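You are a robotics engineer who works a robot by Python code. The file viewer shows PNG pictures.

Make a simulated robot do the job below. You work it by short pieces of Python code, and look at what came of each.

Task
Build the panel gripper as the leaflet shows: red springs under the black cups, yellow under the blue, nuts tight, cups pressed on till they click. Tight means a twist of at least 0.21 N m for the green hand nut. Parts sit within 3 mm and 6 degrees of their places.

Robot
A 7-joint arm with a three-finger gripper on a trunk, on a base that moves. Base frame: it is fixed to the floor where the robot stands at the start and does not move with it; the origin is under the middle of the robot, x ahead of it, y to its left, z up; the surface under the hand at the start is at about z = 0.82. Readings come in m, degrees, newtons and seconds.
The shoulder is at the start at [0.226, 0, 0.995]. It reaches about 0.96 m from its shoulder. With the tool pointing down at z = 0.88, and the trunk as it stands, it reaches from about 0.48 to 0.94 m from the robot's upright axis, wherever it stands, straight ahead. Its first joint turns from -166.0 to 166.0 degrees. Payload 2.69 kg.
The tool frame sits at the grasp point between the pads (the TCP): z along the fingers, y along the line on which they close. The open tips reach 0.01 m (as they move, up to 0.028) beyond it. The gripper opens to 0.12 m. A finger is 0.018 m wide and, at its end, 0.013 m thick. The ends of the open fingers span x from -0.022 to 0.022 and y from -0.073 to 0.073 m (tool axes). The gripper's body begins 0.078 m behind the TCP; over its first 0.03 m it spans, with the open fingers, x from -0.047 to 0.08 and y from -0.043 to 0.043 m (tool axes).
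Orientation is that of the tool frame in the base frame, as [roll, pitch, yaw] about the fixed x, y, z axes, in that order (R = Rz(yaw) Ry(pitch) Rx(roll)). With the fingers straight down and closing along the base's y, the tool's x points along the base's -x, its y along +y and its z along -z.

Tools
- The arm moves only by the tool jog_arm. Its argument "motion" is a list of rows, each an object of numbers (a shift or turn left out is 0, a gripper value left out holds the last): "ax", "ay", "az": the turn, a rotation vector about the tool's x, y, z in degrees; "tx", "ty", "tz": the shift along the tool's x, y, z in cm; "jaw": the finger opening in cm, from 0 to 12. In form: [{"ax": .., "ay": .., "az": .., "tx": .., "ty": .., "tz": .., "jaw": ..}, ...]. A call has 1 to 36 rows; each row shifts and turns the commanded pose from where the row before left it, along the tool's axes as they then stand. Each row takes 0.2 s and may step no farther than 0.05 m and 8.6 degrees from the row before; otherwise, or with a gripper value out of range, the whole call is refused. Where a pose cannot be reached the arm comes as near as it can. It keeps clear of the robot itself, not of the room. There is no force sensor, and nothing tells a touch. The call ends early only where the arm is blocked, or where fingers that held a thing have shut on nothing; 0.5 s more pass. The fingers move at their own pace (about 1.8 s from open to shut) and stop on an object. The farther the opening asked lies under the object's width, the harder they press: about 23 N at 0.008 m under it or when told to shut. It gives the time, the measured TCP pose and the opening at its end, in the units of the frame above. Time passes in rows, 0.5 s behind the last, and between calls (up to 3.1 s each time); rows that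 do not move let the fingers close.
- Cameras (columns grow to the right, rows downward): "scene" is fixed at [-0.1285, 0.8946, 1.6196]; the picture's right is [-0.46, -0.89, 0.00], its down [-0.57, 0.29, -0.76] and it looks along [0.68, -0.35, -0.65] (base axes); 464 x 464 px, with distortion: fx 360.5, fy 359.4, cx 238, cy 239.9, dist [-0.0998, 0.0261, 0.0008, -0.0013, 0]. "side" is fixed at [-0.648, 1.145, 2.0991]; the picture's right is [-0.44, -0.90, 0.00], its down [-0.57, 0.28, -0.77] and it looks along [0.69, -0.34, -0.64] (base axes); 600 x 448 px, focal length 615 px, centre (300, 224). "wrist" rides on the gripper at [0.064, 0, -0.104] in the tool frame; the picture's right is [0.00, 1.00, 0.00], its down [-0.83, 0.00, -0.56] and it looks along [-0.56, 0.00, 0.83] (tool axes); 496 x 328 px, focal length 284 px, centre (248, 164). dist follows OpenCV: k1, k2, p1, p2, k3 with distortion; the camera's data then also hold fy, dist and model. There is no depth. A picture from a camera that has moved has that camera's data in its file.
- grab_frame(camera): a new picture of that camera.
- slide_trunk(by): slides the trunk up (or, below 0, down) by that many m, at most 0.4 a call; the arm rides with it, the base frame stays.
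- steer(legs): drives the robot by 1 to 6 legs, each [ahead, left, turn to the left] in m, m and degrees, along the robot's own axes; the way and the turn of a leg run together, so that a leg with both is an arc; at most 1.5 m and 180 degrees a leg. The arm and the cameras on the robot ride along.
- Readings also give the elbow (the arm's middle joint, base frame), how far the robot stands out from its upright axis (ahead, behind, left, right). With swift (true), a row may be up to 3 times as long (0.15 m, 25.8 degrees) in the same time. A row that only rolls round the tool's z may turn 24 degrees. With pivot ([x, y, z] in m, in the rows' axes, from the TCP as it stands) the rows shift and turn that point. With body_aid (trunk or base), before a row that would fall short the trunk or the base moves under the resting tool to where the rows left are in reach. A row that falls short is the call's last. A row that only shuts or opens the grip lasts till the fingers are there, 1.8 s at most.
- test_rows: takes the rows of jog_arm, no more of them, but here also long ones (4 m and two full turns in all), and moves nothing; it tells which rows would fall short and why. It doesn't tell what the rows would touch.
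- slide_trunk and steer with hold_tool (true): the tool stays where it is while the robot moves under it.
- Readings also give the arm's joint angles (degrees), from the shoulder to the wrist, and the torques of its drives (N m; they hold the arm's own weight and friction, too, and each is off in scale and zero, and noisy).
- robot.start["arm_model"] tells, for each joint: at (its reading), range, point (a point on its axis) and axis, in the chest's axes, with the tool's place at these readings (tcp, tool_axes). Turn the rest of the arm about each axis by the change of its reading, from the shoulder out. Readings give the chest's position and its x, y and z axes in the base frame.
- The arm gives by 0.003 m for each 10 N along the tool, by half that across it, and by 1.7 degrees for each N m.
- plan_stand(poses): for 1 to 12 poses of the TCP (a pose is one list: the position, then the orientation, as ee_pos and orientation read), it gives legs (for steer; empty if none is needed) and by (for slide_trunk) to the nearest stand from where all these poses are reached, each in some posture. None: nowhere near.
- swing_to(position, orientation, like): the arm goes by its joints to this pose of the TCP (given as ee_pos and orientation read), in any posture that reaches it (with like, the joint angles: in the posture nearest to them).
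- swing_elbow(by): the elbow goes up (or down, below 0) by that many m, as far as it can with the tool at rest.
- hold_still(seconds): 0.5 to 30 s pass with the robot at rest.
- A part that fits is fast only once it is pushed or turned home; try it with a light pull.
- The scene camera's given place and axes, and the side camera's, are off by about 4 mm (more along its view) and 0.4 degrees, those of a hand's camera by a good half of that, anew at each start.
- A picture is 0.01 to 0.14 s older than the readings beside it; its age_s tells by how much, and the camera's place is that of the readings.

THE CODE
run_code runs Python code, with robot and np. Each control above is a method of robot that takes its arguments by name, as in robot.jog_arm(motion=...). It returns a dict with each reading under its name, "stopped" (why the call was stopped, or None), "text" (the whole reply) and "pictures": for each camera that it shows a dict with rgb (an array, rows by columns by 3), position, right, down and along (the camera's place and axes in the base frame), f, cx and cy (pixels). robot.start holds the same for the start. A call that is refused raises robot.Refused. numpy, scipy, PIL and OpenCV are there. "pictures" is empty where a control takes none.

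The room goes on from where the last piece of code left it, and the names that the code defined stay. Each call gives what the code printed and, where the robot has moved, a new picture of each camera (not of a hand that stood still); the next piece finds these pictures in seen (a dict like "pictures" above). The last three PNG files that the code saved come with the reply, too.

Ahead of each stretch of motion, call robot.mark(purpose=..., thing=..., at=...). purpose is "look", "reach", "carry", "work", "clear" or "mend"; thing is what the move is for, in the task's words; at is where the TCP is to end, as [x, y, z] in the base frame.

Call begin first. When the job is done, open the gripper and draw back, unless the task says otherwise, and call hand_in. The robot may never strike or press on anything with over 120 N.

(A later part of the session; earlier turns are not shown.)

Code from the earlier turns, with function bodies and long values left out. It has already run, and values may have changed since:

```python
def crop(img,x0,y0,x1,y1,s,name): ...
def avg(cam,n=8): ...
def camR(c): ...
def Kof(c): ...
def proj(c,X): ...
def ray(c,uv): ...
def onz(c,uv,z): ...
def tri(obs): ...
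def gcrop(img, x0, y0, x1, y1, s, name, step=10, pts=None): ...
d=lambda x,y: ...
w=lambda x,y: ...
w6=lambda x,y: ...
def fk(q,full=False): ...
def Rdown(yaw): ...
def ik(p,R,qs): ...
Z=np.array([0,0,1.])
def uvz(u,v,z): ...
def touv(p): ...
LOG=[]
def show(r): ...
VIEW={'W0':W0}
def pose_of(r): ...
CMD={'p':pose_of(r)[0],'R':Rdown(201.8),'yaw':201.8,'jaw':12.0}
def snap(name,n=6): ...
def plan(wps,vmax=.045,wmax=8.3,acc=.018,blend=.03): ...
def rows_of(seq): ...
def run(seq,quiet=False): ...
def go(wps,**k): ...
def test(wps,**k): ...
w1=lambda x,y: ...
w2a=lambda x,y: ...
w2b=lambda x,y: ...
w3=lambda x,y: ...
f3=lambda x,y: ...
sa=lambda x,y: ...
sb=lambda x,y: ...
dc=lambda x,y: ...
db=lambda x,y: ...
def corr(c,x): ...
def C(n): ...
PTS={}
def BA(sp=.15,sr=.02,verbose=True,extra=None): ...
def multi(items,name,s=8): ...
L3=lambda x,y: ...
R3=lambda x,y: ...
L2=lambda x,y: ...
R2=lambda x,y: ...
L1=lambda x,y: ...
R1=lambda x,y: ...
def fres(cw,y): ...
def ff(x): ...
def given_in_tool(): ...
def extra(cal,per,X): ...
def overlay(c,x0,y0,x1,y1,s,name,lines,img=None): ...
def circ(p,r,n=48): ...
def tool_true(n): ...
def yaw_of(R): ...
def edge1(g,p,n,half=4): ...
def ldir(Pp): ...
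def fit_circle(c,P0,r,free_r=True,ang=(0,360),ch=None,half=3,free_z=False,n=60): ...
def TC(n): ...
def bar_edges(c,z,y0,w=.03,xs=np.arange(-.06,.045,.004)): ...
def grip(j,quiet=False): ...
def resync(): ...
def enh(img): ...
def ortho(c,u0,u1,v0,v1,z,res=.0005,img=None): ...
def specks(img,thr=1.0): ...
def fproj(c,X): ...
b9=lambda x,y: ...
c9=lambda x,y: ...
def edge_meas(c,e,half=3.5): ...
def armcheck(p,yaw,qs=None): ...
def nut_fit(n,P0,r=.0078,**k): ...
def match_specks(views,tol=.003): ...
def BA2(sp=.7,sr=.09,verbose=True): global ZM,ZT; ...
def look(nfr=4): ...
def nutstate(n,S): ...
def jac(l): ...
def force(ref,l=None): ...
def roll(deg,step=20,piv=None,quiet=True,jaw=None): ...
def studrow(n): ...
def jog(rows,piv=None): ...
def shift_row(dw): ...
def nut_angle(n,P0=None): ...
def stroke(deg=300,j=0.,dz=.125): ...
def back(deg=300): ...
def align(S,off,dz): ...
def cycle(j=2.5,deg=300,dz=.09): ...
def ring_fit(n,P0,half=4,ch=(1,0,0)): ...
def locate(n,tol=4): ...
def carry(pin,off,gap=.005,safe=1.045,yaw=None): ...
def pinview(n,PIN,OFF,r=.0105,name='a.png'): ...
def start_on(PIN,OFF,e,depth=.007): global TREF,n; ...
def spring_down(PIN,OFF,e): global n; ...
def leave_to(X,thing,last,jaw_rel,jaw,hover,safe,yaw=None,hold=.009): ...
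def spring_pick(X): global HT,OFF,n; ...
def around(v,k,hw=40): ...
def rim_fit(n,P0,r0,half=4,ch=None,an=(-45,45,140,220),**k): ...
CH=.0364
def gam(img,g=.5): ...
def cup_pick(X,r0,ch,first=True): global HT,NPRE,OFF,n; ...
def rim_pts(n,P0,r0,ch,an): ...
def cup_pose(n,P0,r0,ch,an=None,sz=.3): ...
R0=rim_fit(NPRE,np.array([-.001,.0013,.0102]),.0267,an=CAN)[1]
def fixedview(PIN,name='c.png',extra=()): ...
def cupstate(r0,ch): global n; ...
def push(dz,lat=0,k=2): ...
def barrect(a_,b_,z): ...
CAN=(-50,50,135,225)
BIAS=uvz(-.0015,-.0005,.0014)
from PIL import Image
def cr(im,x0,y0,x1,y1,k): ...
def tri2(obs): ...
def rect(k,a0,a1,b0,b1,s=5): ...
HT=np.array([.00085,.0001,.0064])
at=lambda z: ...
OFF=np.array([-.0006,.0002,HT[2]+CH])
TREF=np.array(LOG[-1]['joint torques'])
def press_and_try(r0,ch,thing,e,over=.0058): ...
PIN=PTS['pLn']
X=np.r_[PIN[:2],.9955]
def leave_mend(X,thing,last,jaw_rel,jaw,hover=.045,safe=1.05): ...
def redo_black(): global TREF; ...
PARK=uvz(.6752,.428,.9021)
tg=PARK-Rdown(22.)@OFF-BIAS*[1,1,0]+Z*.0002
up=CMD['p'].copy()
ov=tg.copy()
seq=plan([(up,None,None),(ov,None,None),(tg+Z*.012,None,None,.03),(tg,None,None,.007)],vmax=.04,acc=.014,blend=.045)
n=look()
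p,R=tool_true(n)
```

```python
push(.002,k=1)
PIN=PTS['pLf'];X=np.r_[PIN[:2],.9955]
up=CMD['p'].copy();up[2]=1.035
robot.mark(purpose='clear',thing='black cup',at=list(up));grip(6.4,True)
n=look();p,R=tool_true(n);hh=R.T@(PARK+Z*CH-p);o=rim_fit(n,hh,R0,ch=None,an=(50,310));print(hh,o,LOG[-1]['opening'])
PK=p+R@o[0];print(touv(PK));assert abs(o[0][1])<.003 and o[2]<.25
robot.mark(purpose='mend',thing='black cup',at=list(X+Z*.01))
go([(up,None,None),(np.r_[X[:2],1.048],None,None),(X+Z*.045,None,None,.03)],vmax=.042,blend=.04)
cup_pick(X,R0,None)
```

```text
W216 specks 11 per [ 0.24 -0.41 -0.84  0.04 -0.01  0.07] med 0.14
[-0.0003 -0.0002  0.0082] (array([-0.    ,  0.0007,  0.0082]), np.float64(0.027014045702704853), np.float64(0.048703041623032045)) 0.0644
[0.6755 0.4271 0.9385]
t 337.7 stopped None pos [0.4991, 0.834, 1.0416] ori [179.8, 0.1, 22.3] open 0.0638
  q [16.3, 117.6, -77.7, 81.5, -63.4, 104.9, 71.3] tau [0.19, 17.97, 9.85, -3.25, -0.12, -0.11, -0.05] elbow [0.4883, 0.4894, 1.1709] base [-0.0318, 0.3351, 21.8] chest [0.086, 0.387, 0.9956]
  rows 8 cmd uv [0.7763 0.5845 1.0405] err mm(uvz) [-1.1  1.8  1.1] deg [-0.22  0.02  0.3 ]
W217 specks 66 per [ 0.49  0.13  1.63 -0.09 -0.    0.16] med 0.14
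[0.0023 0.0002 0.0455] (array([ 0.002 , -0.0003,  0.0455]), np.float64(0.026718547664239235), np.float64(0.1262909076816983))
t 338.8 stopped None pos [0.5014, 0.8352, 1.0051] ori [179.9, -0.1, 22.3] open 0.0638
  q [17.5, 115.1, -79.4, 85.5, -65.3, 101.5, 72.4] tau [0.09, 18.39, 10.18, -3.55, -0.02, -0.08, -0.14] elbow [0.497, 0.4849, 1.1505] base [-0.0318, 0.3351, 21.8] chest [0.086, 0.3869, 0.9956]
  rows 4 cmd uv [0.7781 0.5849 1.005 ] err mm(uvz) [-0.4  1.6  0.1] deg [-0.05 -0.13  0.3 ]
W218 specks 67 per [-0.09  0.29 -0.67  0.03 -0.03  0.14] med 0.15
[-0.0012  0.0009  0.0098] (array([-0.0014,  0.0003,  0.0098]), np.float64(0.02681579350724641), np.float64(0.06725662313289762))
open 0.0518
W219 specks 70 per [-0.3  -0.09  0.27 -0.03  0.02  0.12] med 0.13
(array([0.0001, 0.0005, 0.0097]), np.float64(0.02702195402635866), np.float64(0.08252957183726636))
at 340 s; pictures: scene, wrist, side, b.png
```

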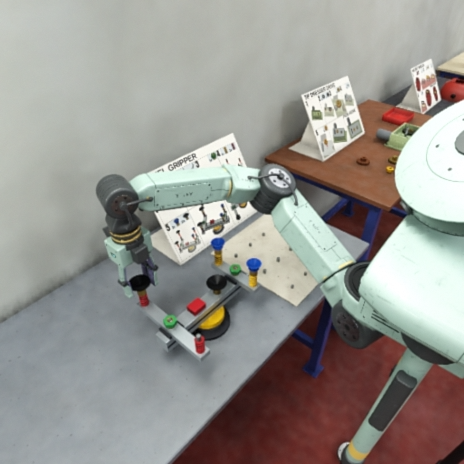

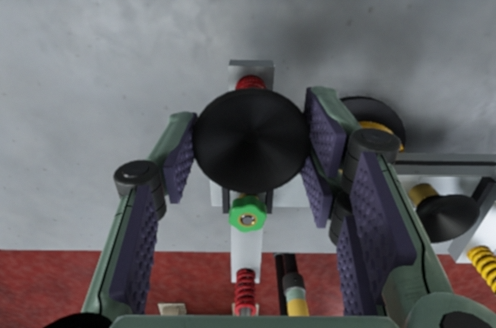

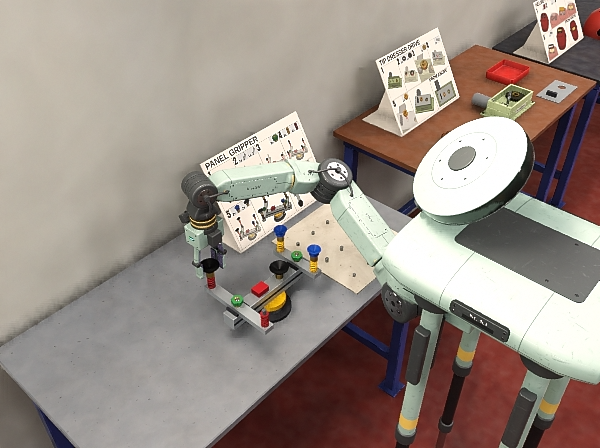

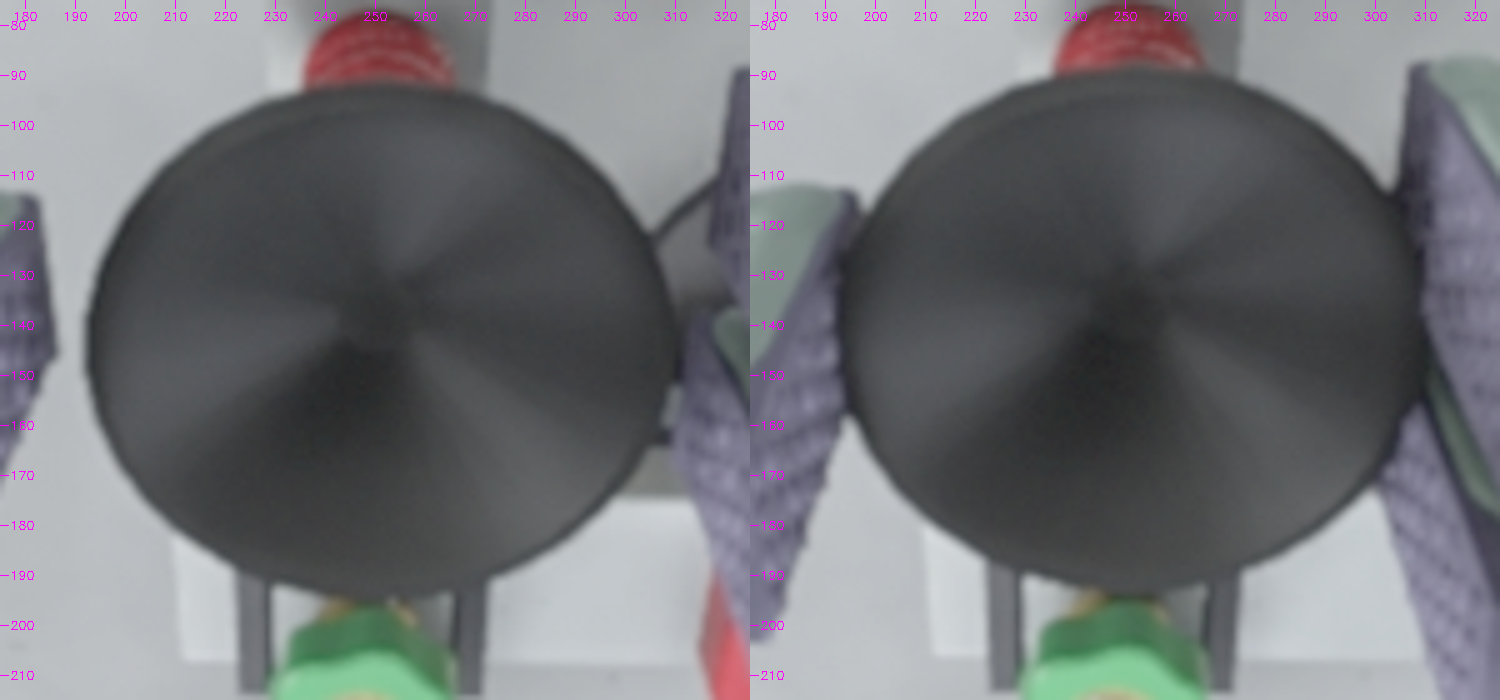

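```python
PIN=PTS['pLn']
robot.mark(purpose='carry',thing='black cup',at=list(PIN+Z*(OFF[2]-.0136)))
carry(PIN,OFF,safe=1.048)
TREF=np.array(LOG[-1]['joint torques'])
e,f_=cupstate(R0,None)
o=rim_fit(n,HT,R0,5,ch=None,an=CAN);assert np.linalg.norm(o[0]-HT)<.0006 and abs(o[1]-.027)<.0003
e=press_and_try(R0,None,'black cup',e,.0058)
```

```text
t 342.4 stopped None pos [0.3136, 0.7606, 1.0227] ori [179.9, -0.1, 22.3] open 0.0518
  q [20.5, 115.3, -62.1, 114.9, -54.7, 101.8, 104.0] tau [-0.12, 12.28, 8.72, -4.44, -0.17, -0.14, -0.09] elbow [0.4971, 0.4601, 1.1625] base [-0.0318, 0.3351, 21.8] chest [0.0859, 0.3869, 0.9957]
  rows 10 cmd uv [0.5777 0.5885 1.0223] err mm(uvz) [-2.  -0.8  0.4] deg [-0.05 -0.13  0.3 ]
W220 cmdz 1.0223 depth [ 0.79  0.57 -4.14] give 0.54 F [0. 0. 0.] rim in tool [-0.05 -0.02] r 27.03 rim z by ray 1.0148 open 0.0518
W221 cmdz 1.0204 depth [-0.01  0.08 -2.14] give 0.48 F [-0.   0.   0.1] rim in tool [-0.02 -0.01] r 27.06 rim z by ray 1.0113 open 0.0518
W222 cmdz 0.9990 depth [-0.16  0.08 13.56] give 6.12 F [ 1.4 -0.3 15.1] rim in tool [-0.12  0.06] r 27.04 rim z by ray 0.9957 open 0.0518
W223 cmdz 1.0066 depth [-0.26  0.01 13.57] give -1.51 F [-2.  -1.2 -6.7] rim in tool [-0.14  0.08] r 27.05 rim z by ray 0.9953 open 0.0518
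rise in the pull -0.01 mm
at 345 s; pictures: scene, wrist, side
```

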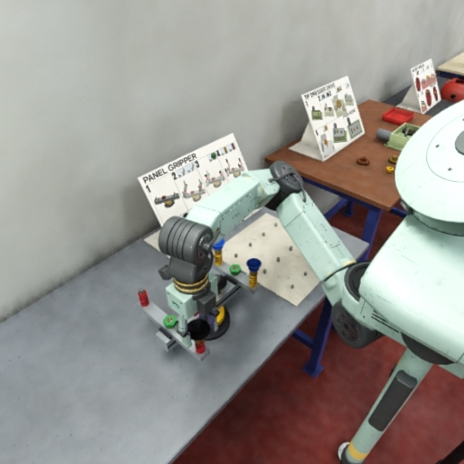

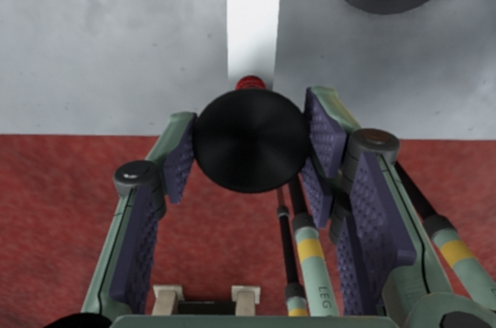

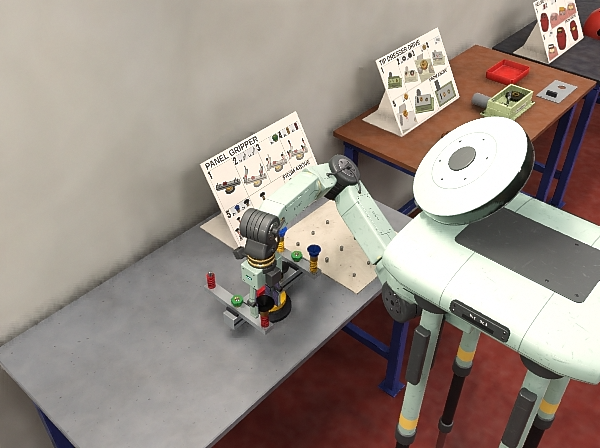

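```python
X=PK.copy()
leave_to(X,'black cup','black cup',6.4,6.4,.045,1.052,hold=.01)
cup_pick(X,R0,None)
```

```text
t 348.0 stopped None pos [0.4659, 0.6483, 0.9821] ori [179.9, 0.0, 22.2] open 0.0641
  q [49.1, 109.1, -64.2, 118.7, -60.3, 101.8, 76.8] tau [-0.25, 13.36, 9.5, -3.84, -0.02, -0.03, -0.01] elbow [0.4908, 0.3018, 1.1269] base [-0.0318, 0.3351, 21.8] chest [0.0857, 0.3869, 0.9952]
  rows 9 cmd uv [0.6755 0.4271 0.9835] err mm(uvz) [-0.7 -0.5 -1.4] deg [-0.09 -0.04  0.2 ]
W224 specks 15 per [-0.08  0.45  0.33 -0.05 -0.06  0.06] med 0.08
[ 0.0004 -0.0013  0.0439] (array([ 0.0008, -0.0012,  0.0439]), np.float64(0.026907696561079535), np.float64(0.05940982902194816))
t 349.2 stopped None pos [0.4647, 0.6506, 0.9489] ori [179.9, 0.0, 22.2] open 0.0641
  q [49.4, 107.1, -67.6, 122.0, -63.4, 98.8, 77.7] tau [-0.29, 13.49, 9.34, -3.63, -0.1, -0.08, -0.07] elbow [0.4965, 0.2985, 1.1126] base [-0.0318, 0.3351, 21.8] chest [0.0857, 0.3869, 0.9952]
  rows 4 cmd uv [0.6762 0.4284 0.9496] err mm(uvz) [-1.6  0.7 -0.7] deg [-0.09 -0.04  0.2 ]
W225 specks 14 per [ 0.09  0.26  0.1  -0.02 -0.07  0.05] med 0.11
[0.0015 0.0004 0.0112] (array([0.0014, 0.0004, 0.0112]), np.float64(0.027038345862920418), np.float64(0.05796441794055432))
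open 0.0524
W226 specks 16 per [ 0.28  0.03 -0.06  0.03 -0.04  0.03] med 0.11
(array([0.0002, 0.0005, 0.0109]), np.float64(0.02725400907017633), np.float64(0.06442024323147916))
at 350 s; pictures: scene, wrist, side, b.png
```

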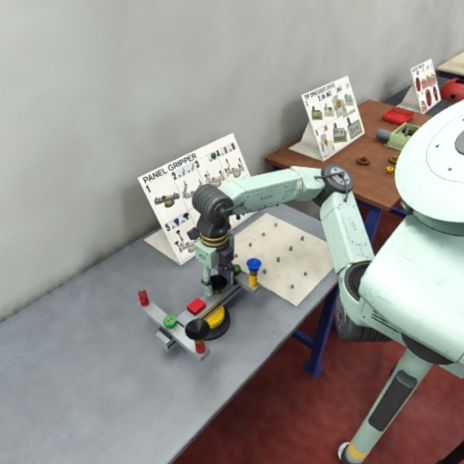

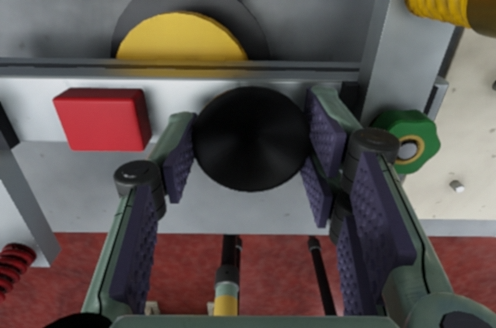

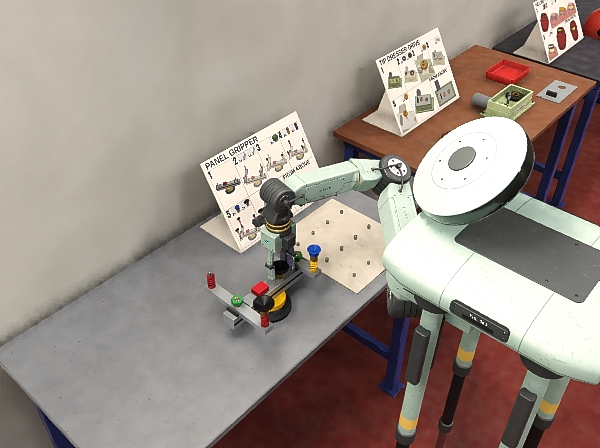

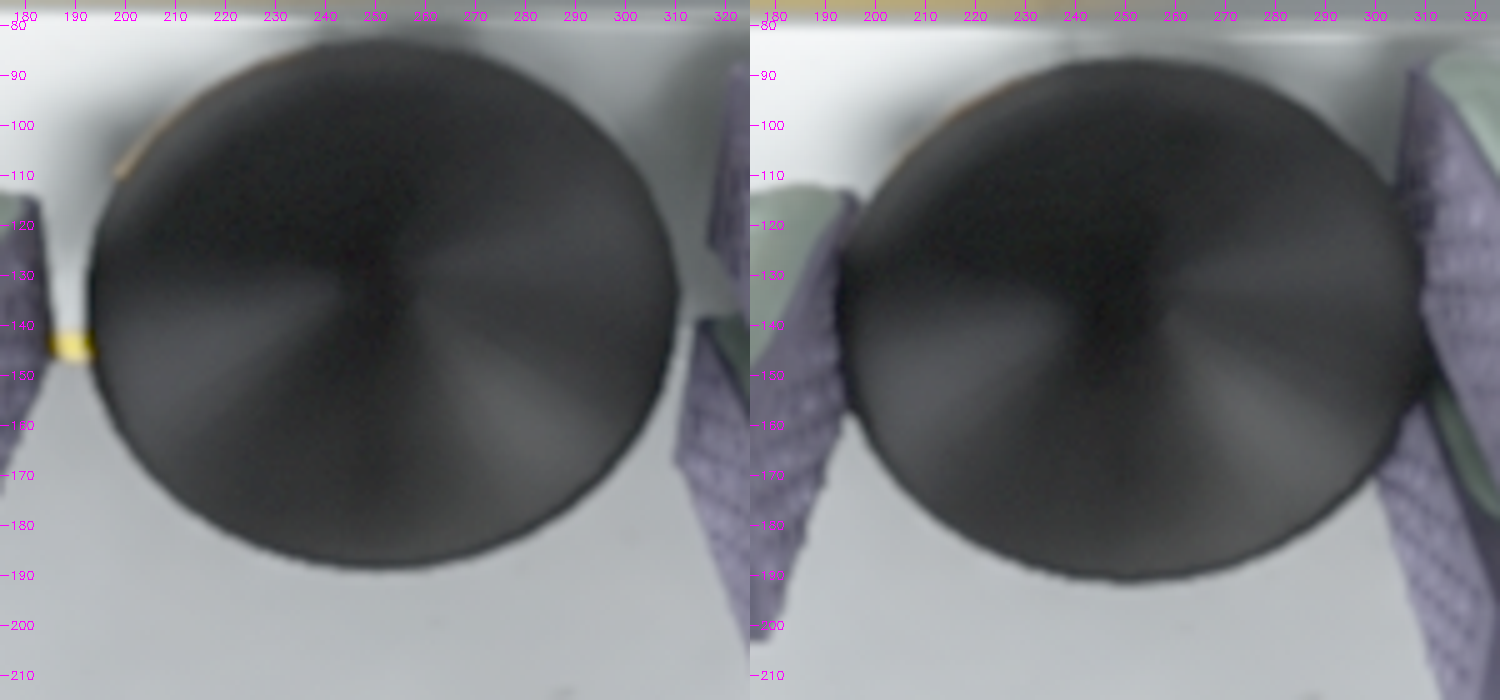

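```python
PIN=PTS['pLf']
robot.mark(purpose='carry',thing='black cup',at=list(PIN+Z*(OFF[2]-.0136)))
carry(PIN,OFF,safe=1.046)
TREF=np.array(LOG[-1]['joint torques'])
e,f_=cupstate(R0,None)
o=rim_fit(n,HT,R0,5,ch=None,an=CAN);assert np.linalg.norm(o[0]-HT)<.0006 and abs(o[1]-.0271)<.0004
e=press_and_try(R0,None,'black cup',e,.0058)
```

```text
t 353.0 stopped None pos [0.501, 0.8351, 1.023] ori [180.0, -0.1, 22.3] open 0.0524
  q [16.9, 116.3, -78.4, 83.6, -64.4, 103.2, 71.9] tau [0.13, 18.24, 10.27, -3.0, -0.08, -0.18, -0.14] elbow [0.4947, 0.4866, 1.1632] base [-0.0318, 0.3351, 21.8] chest [0.0857, 0.387, 0.9956]
  rows 11 cmd uv [0.7776 0.5856 1.0236] err mm(uvz) [-0.3  1.  -0.6] deg [ 0.04 -0.09  0.3 ]
W227 cmdz 1.0236 depth [ 0.05 -0.49 -3.03] give -0.57 F [0. 0. 0.] rim in tool [-0.09 -0.06] r 27.28 rim z by ray 1.0123 open 0.0524
W228 cmdz 1.0014 depth [ 0.55 -0.21 14.51] give 4.12 F [-0.6 -1.9  9.8] rim in tool [-0.18 -0.07] r 27.30 rim z by ray 0.9959 open 0.0524
W229 cmdz 1.0070 depth [ 0.52 -0.23 14.46] give -1.45 F [ 0.9  0.6 -2.9] rim in tool [-0.16 -0.04] r 27.28 rim z by ray 0.9959 open 0.0524
rise in the pull 0.05 mm
at 355 s; pictures: scene, wrist, side
```

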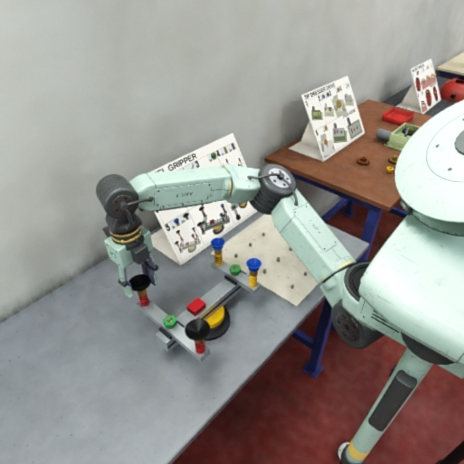

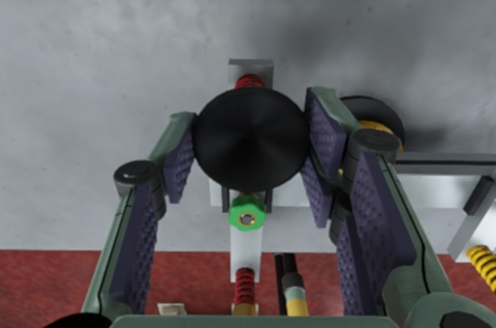

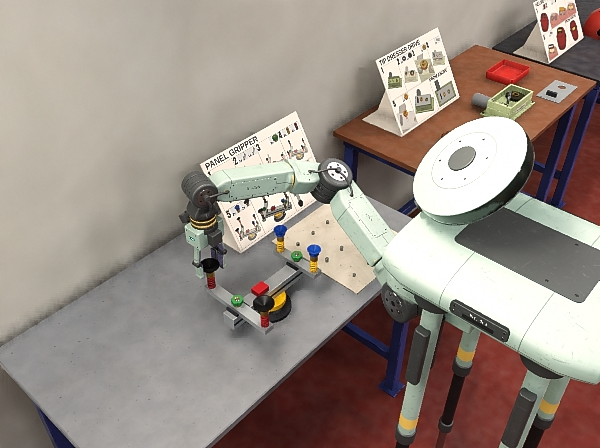

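```python
push(-.0013,k=1); e,f_=cupstate(R0,None); print(LOG[-1]['joint torques'],TREF)
```

```text
W230 cmdz 1.0083 depth [ 0.51 -0.17 14.47] give -2.76 F [-0.2  0.5 -5.2] rim in tool [-0.2  -0.07] r 27.32 rim z by ray 0.9959 open 0.0524
[-0.32, 20.43, 11.29, -4.39, -0.14, -0.01, -0.1] [ 0.13 18.24 10.27 -3.   -0.08 -0.18 -0.14]
at 355 s; pictures: scene, wrist, side
```

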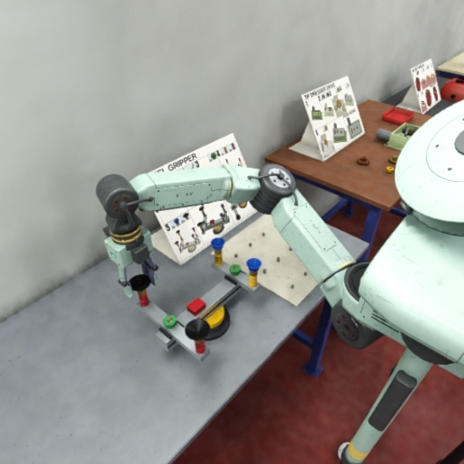

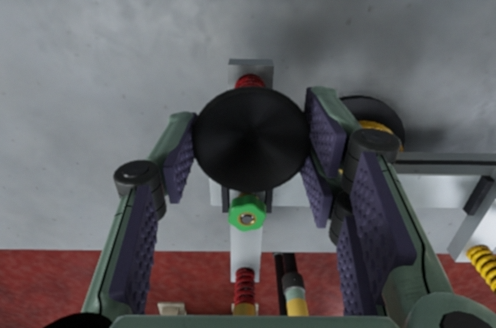

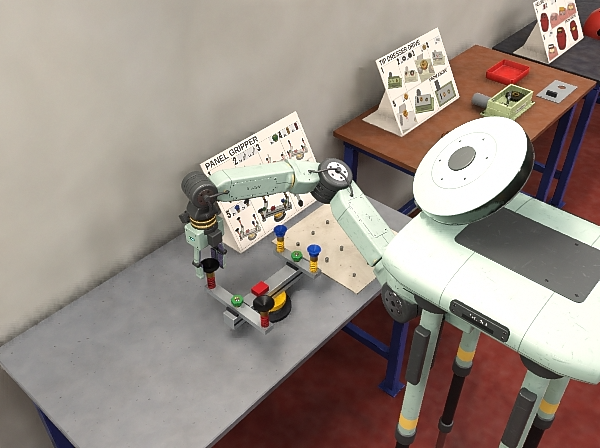

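```python
up=CMD['p'].copy();up[2]=1.075;end=uvz(.75,.56,1.14)
CM0=dict(CMD);CMD['jaw']=6.6
seq=plan([(up,None,7.5),(end,None,9.)],vmax=.04,blend=.03);txt=robot.test_rows(motion=rows_of(seq))['text'];print(txt[:400]);CMD.update(CM0)
assert txt.startswith('every row')
robot.mark(purpose='clear',thing='black cup',at=list(end))
grip(6.6,True);run(seq)
n=look(8)
s=avg('side',12); c=avg('scene',12)
cr(s['rgb'],185,180,360,345,7).save('a.png')
cr(c['rgb'],115,195,290,370,7).save('b.png')
Image.fromarray(VIEW[n]['rgb']).resize((1488,984),Image.LANCZOS).save('c.png')
```

```text
every row is in reach
t 357.7 stopped None pos [0.4842, 0.8009, 1.1404] ori [-179.8, 0.0, 22.2] open 0.0899
  q [17.3, 123.8, -69.6, 74.6, -59.4, 115.0, 70.1] tau [-0.69, 16.97, 8.1, -3.43, 0.01, 0.04, -0.07] elbow [0.4684, 0.4826, 1.2075] base [-0.0318, 0.3351, 21.8] chest [0.085, 0.3883, 0.9948]
  rows 6 cmd uv [0.75 0.56 1.14] err mm(uvz) [-1.   1.2  0.4] deg [0.19 0.08 0.2 ]
W231 specks 43 per [ 0.06 -0.46 -0.04  0.05 -0.08  0.07] med 0.19
at 358 s; pictures: scene, wrist, side, a.png, b.png, c.png
```

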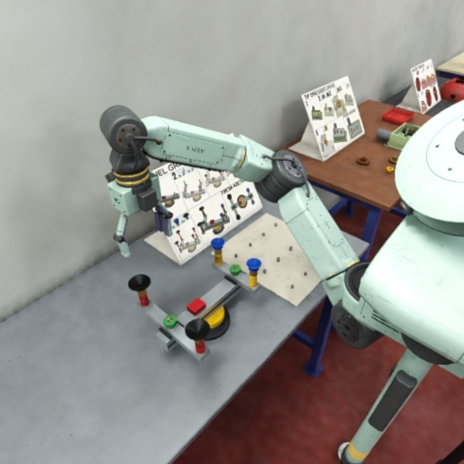

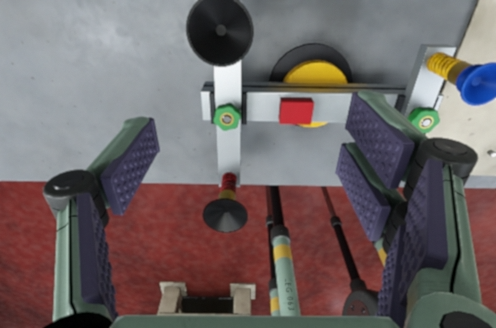

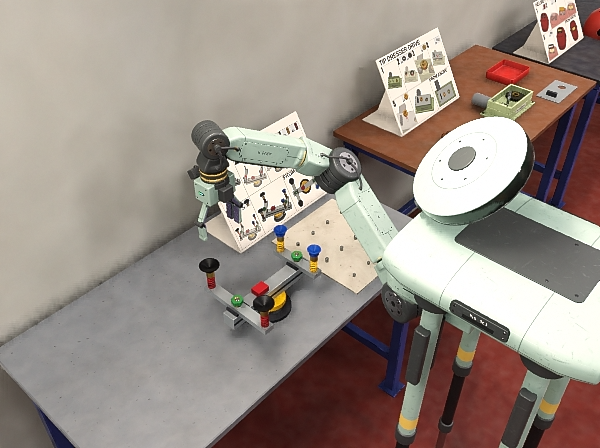

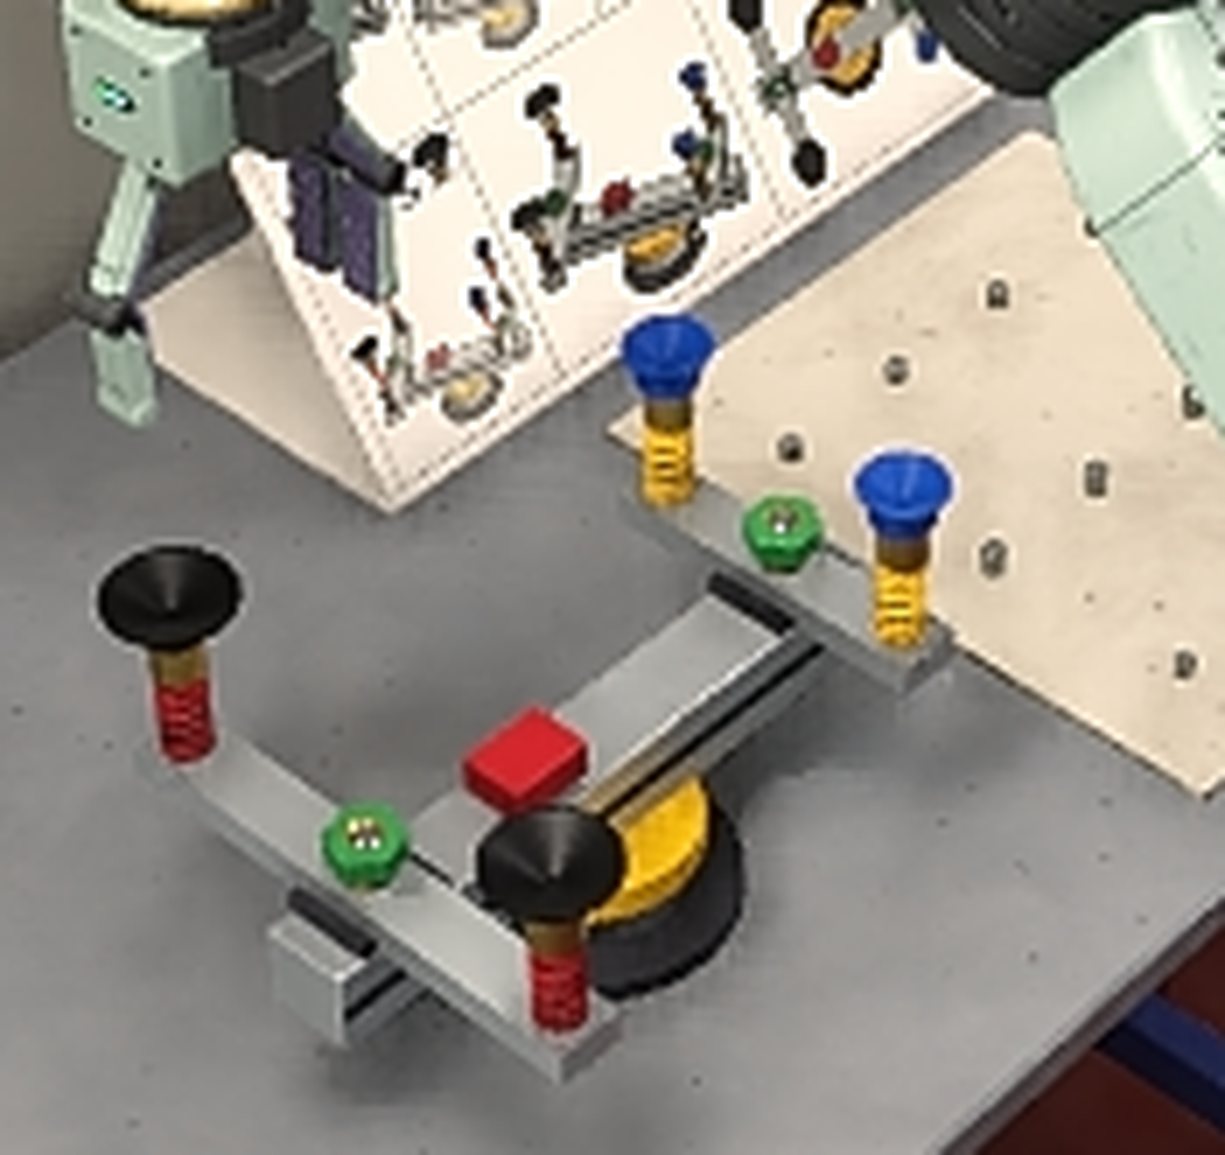

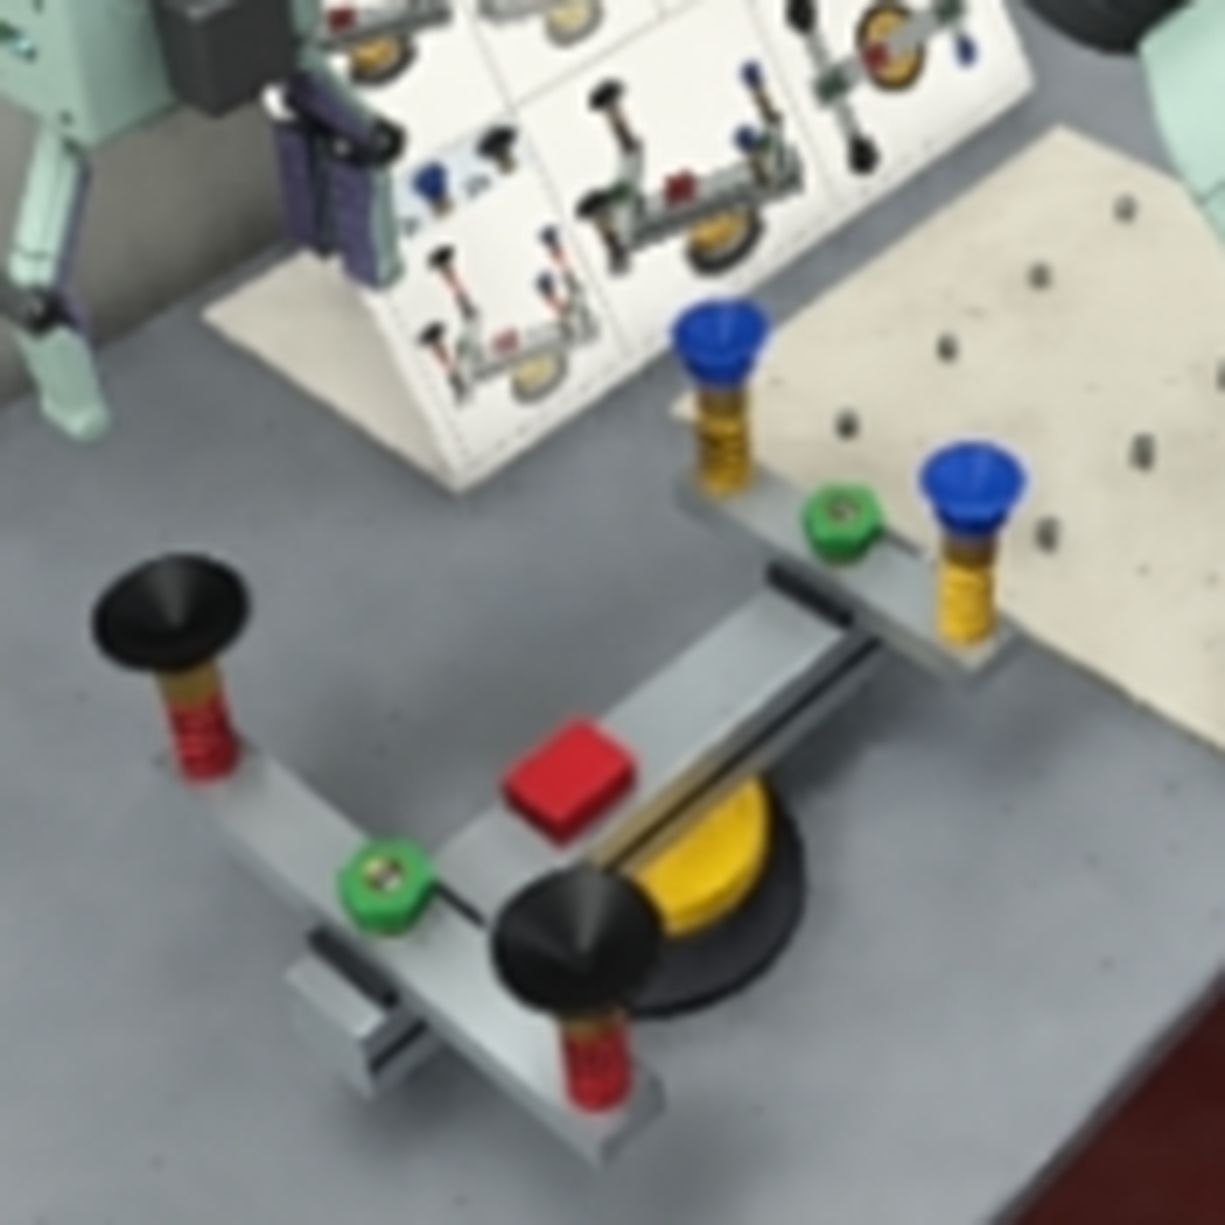

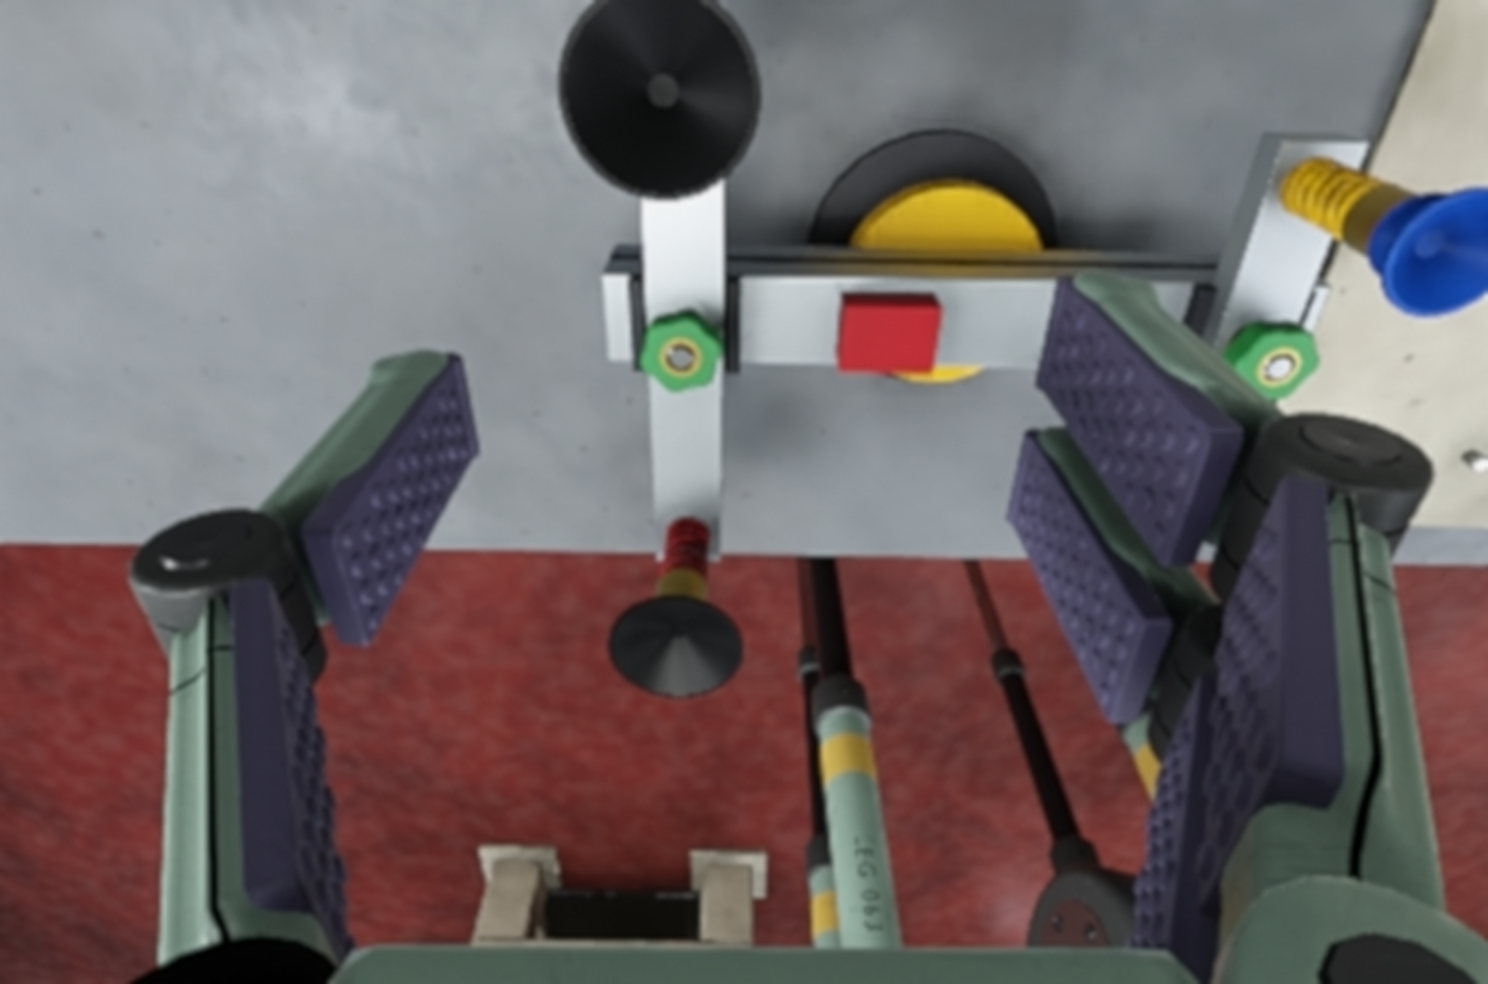

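```python
rims=[circ(np.r_[PTS[k][:2],.9954],r_) for k,r_ in(('pLf',.0269),('pLn',.0269),('pSf',.019),('pSn',.019))]
overlay(C(n),170,0,496,245,4,'a.png',rims)
c2=dict(C('S'));c2['rgb']=c['rgb'];overlay(c2,120,225,275,365,8,'b.png',rims)
```

```text
at 358 s; pictures: a.png, b.png
```

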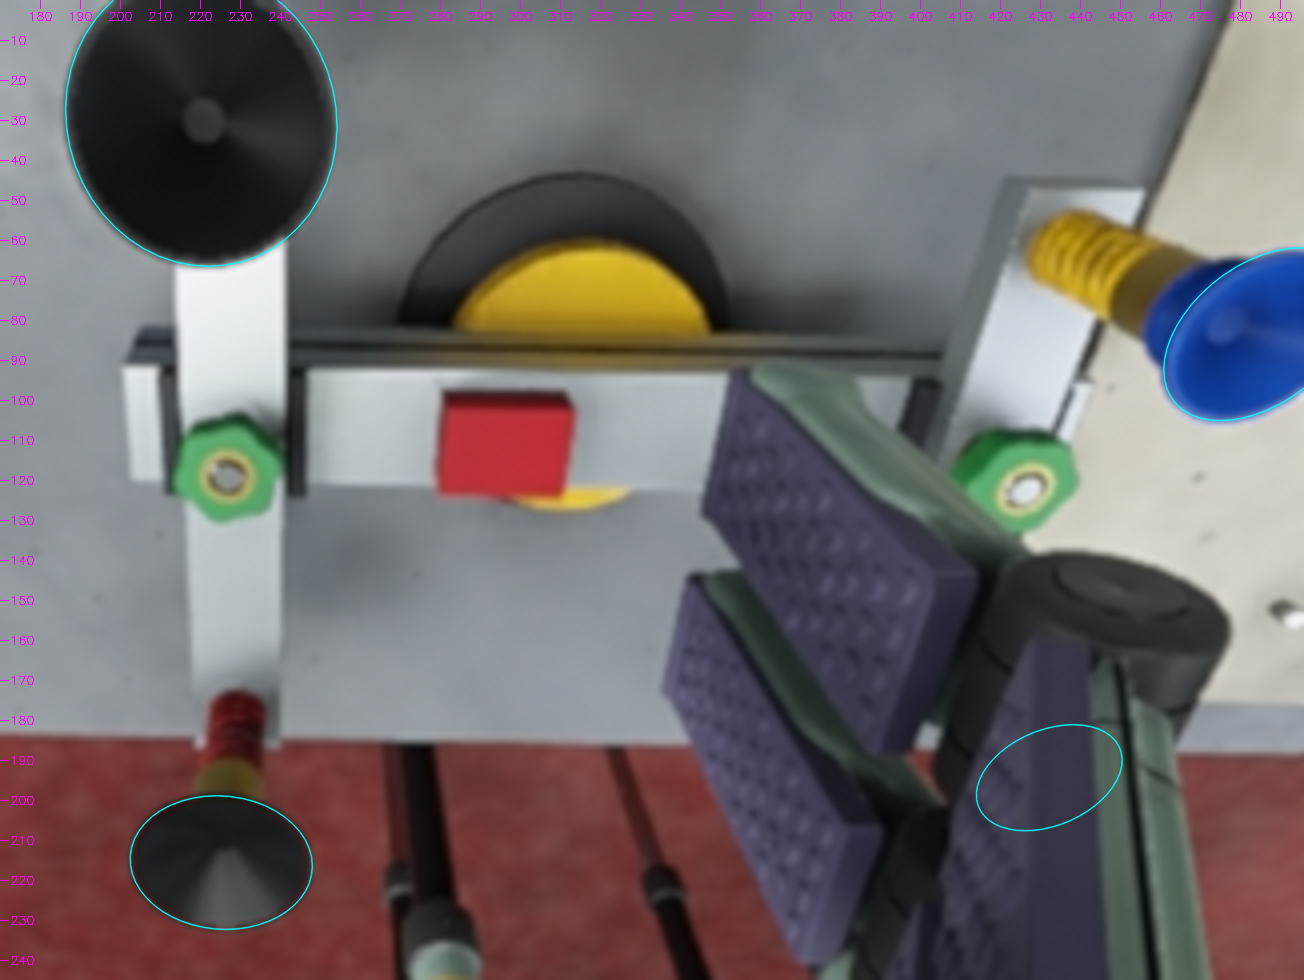

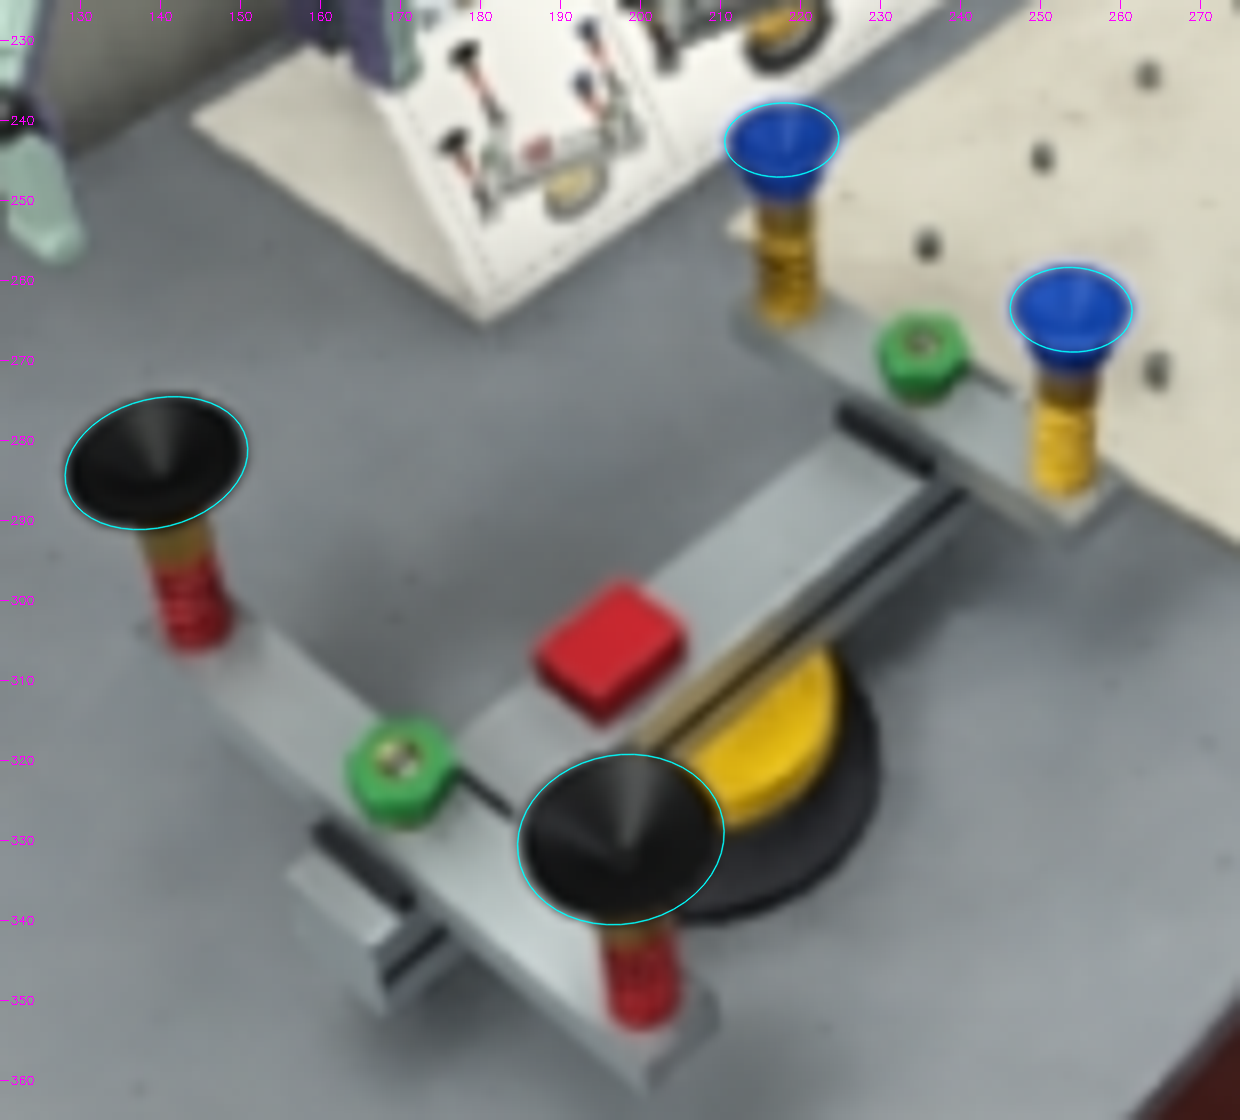

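Request:
hand_in()

```text
Handed in.
```

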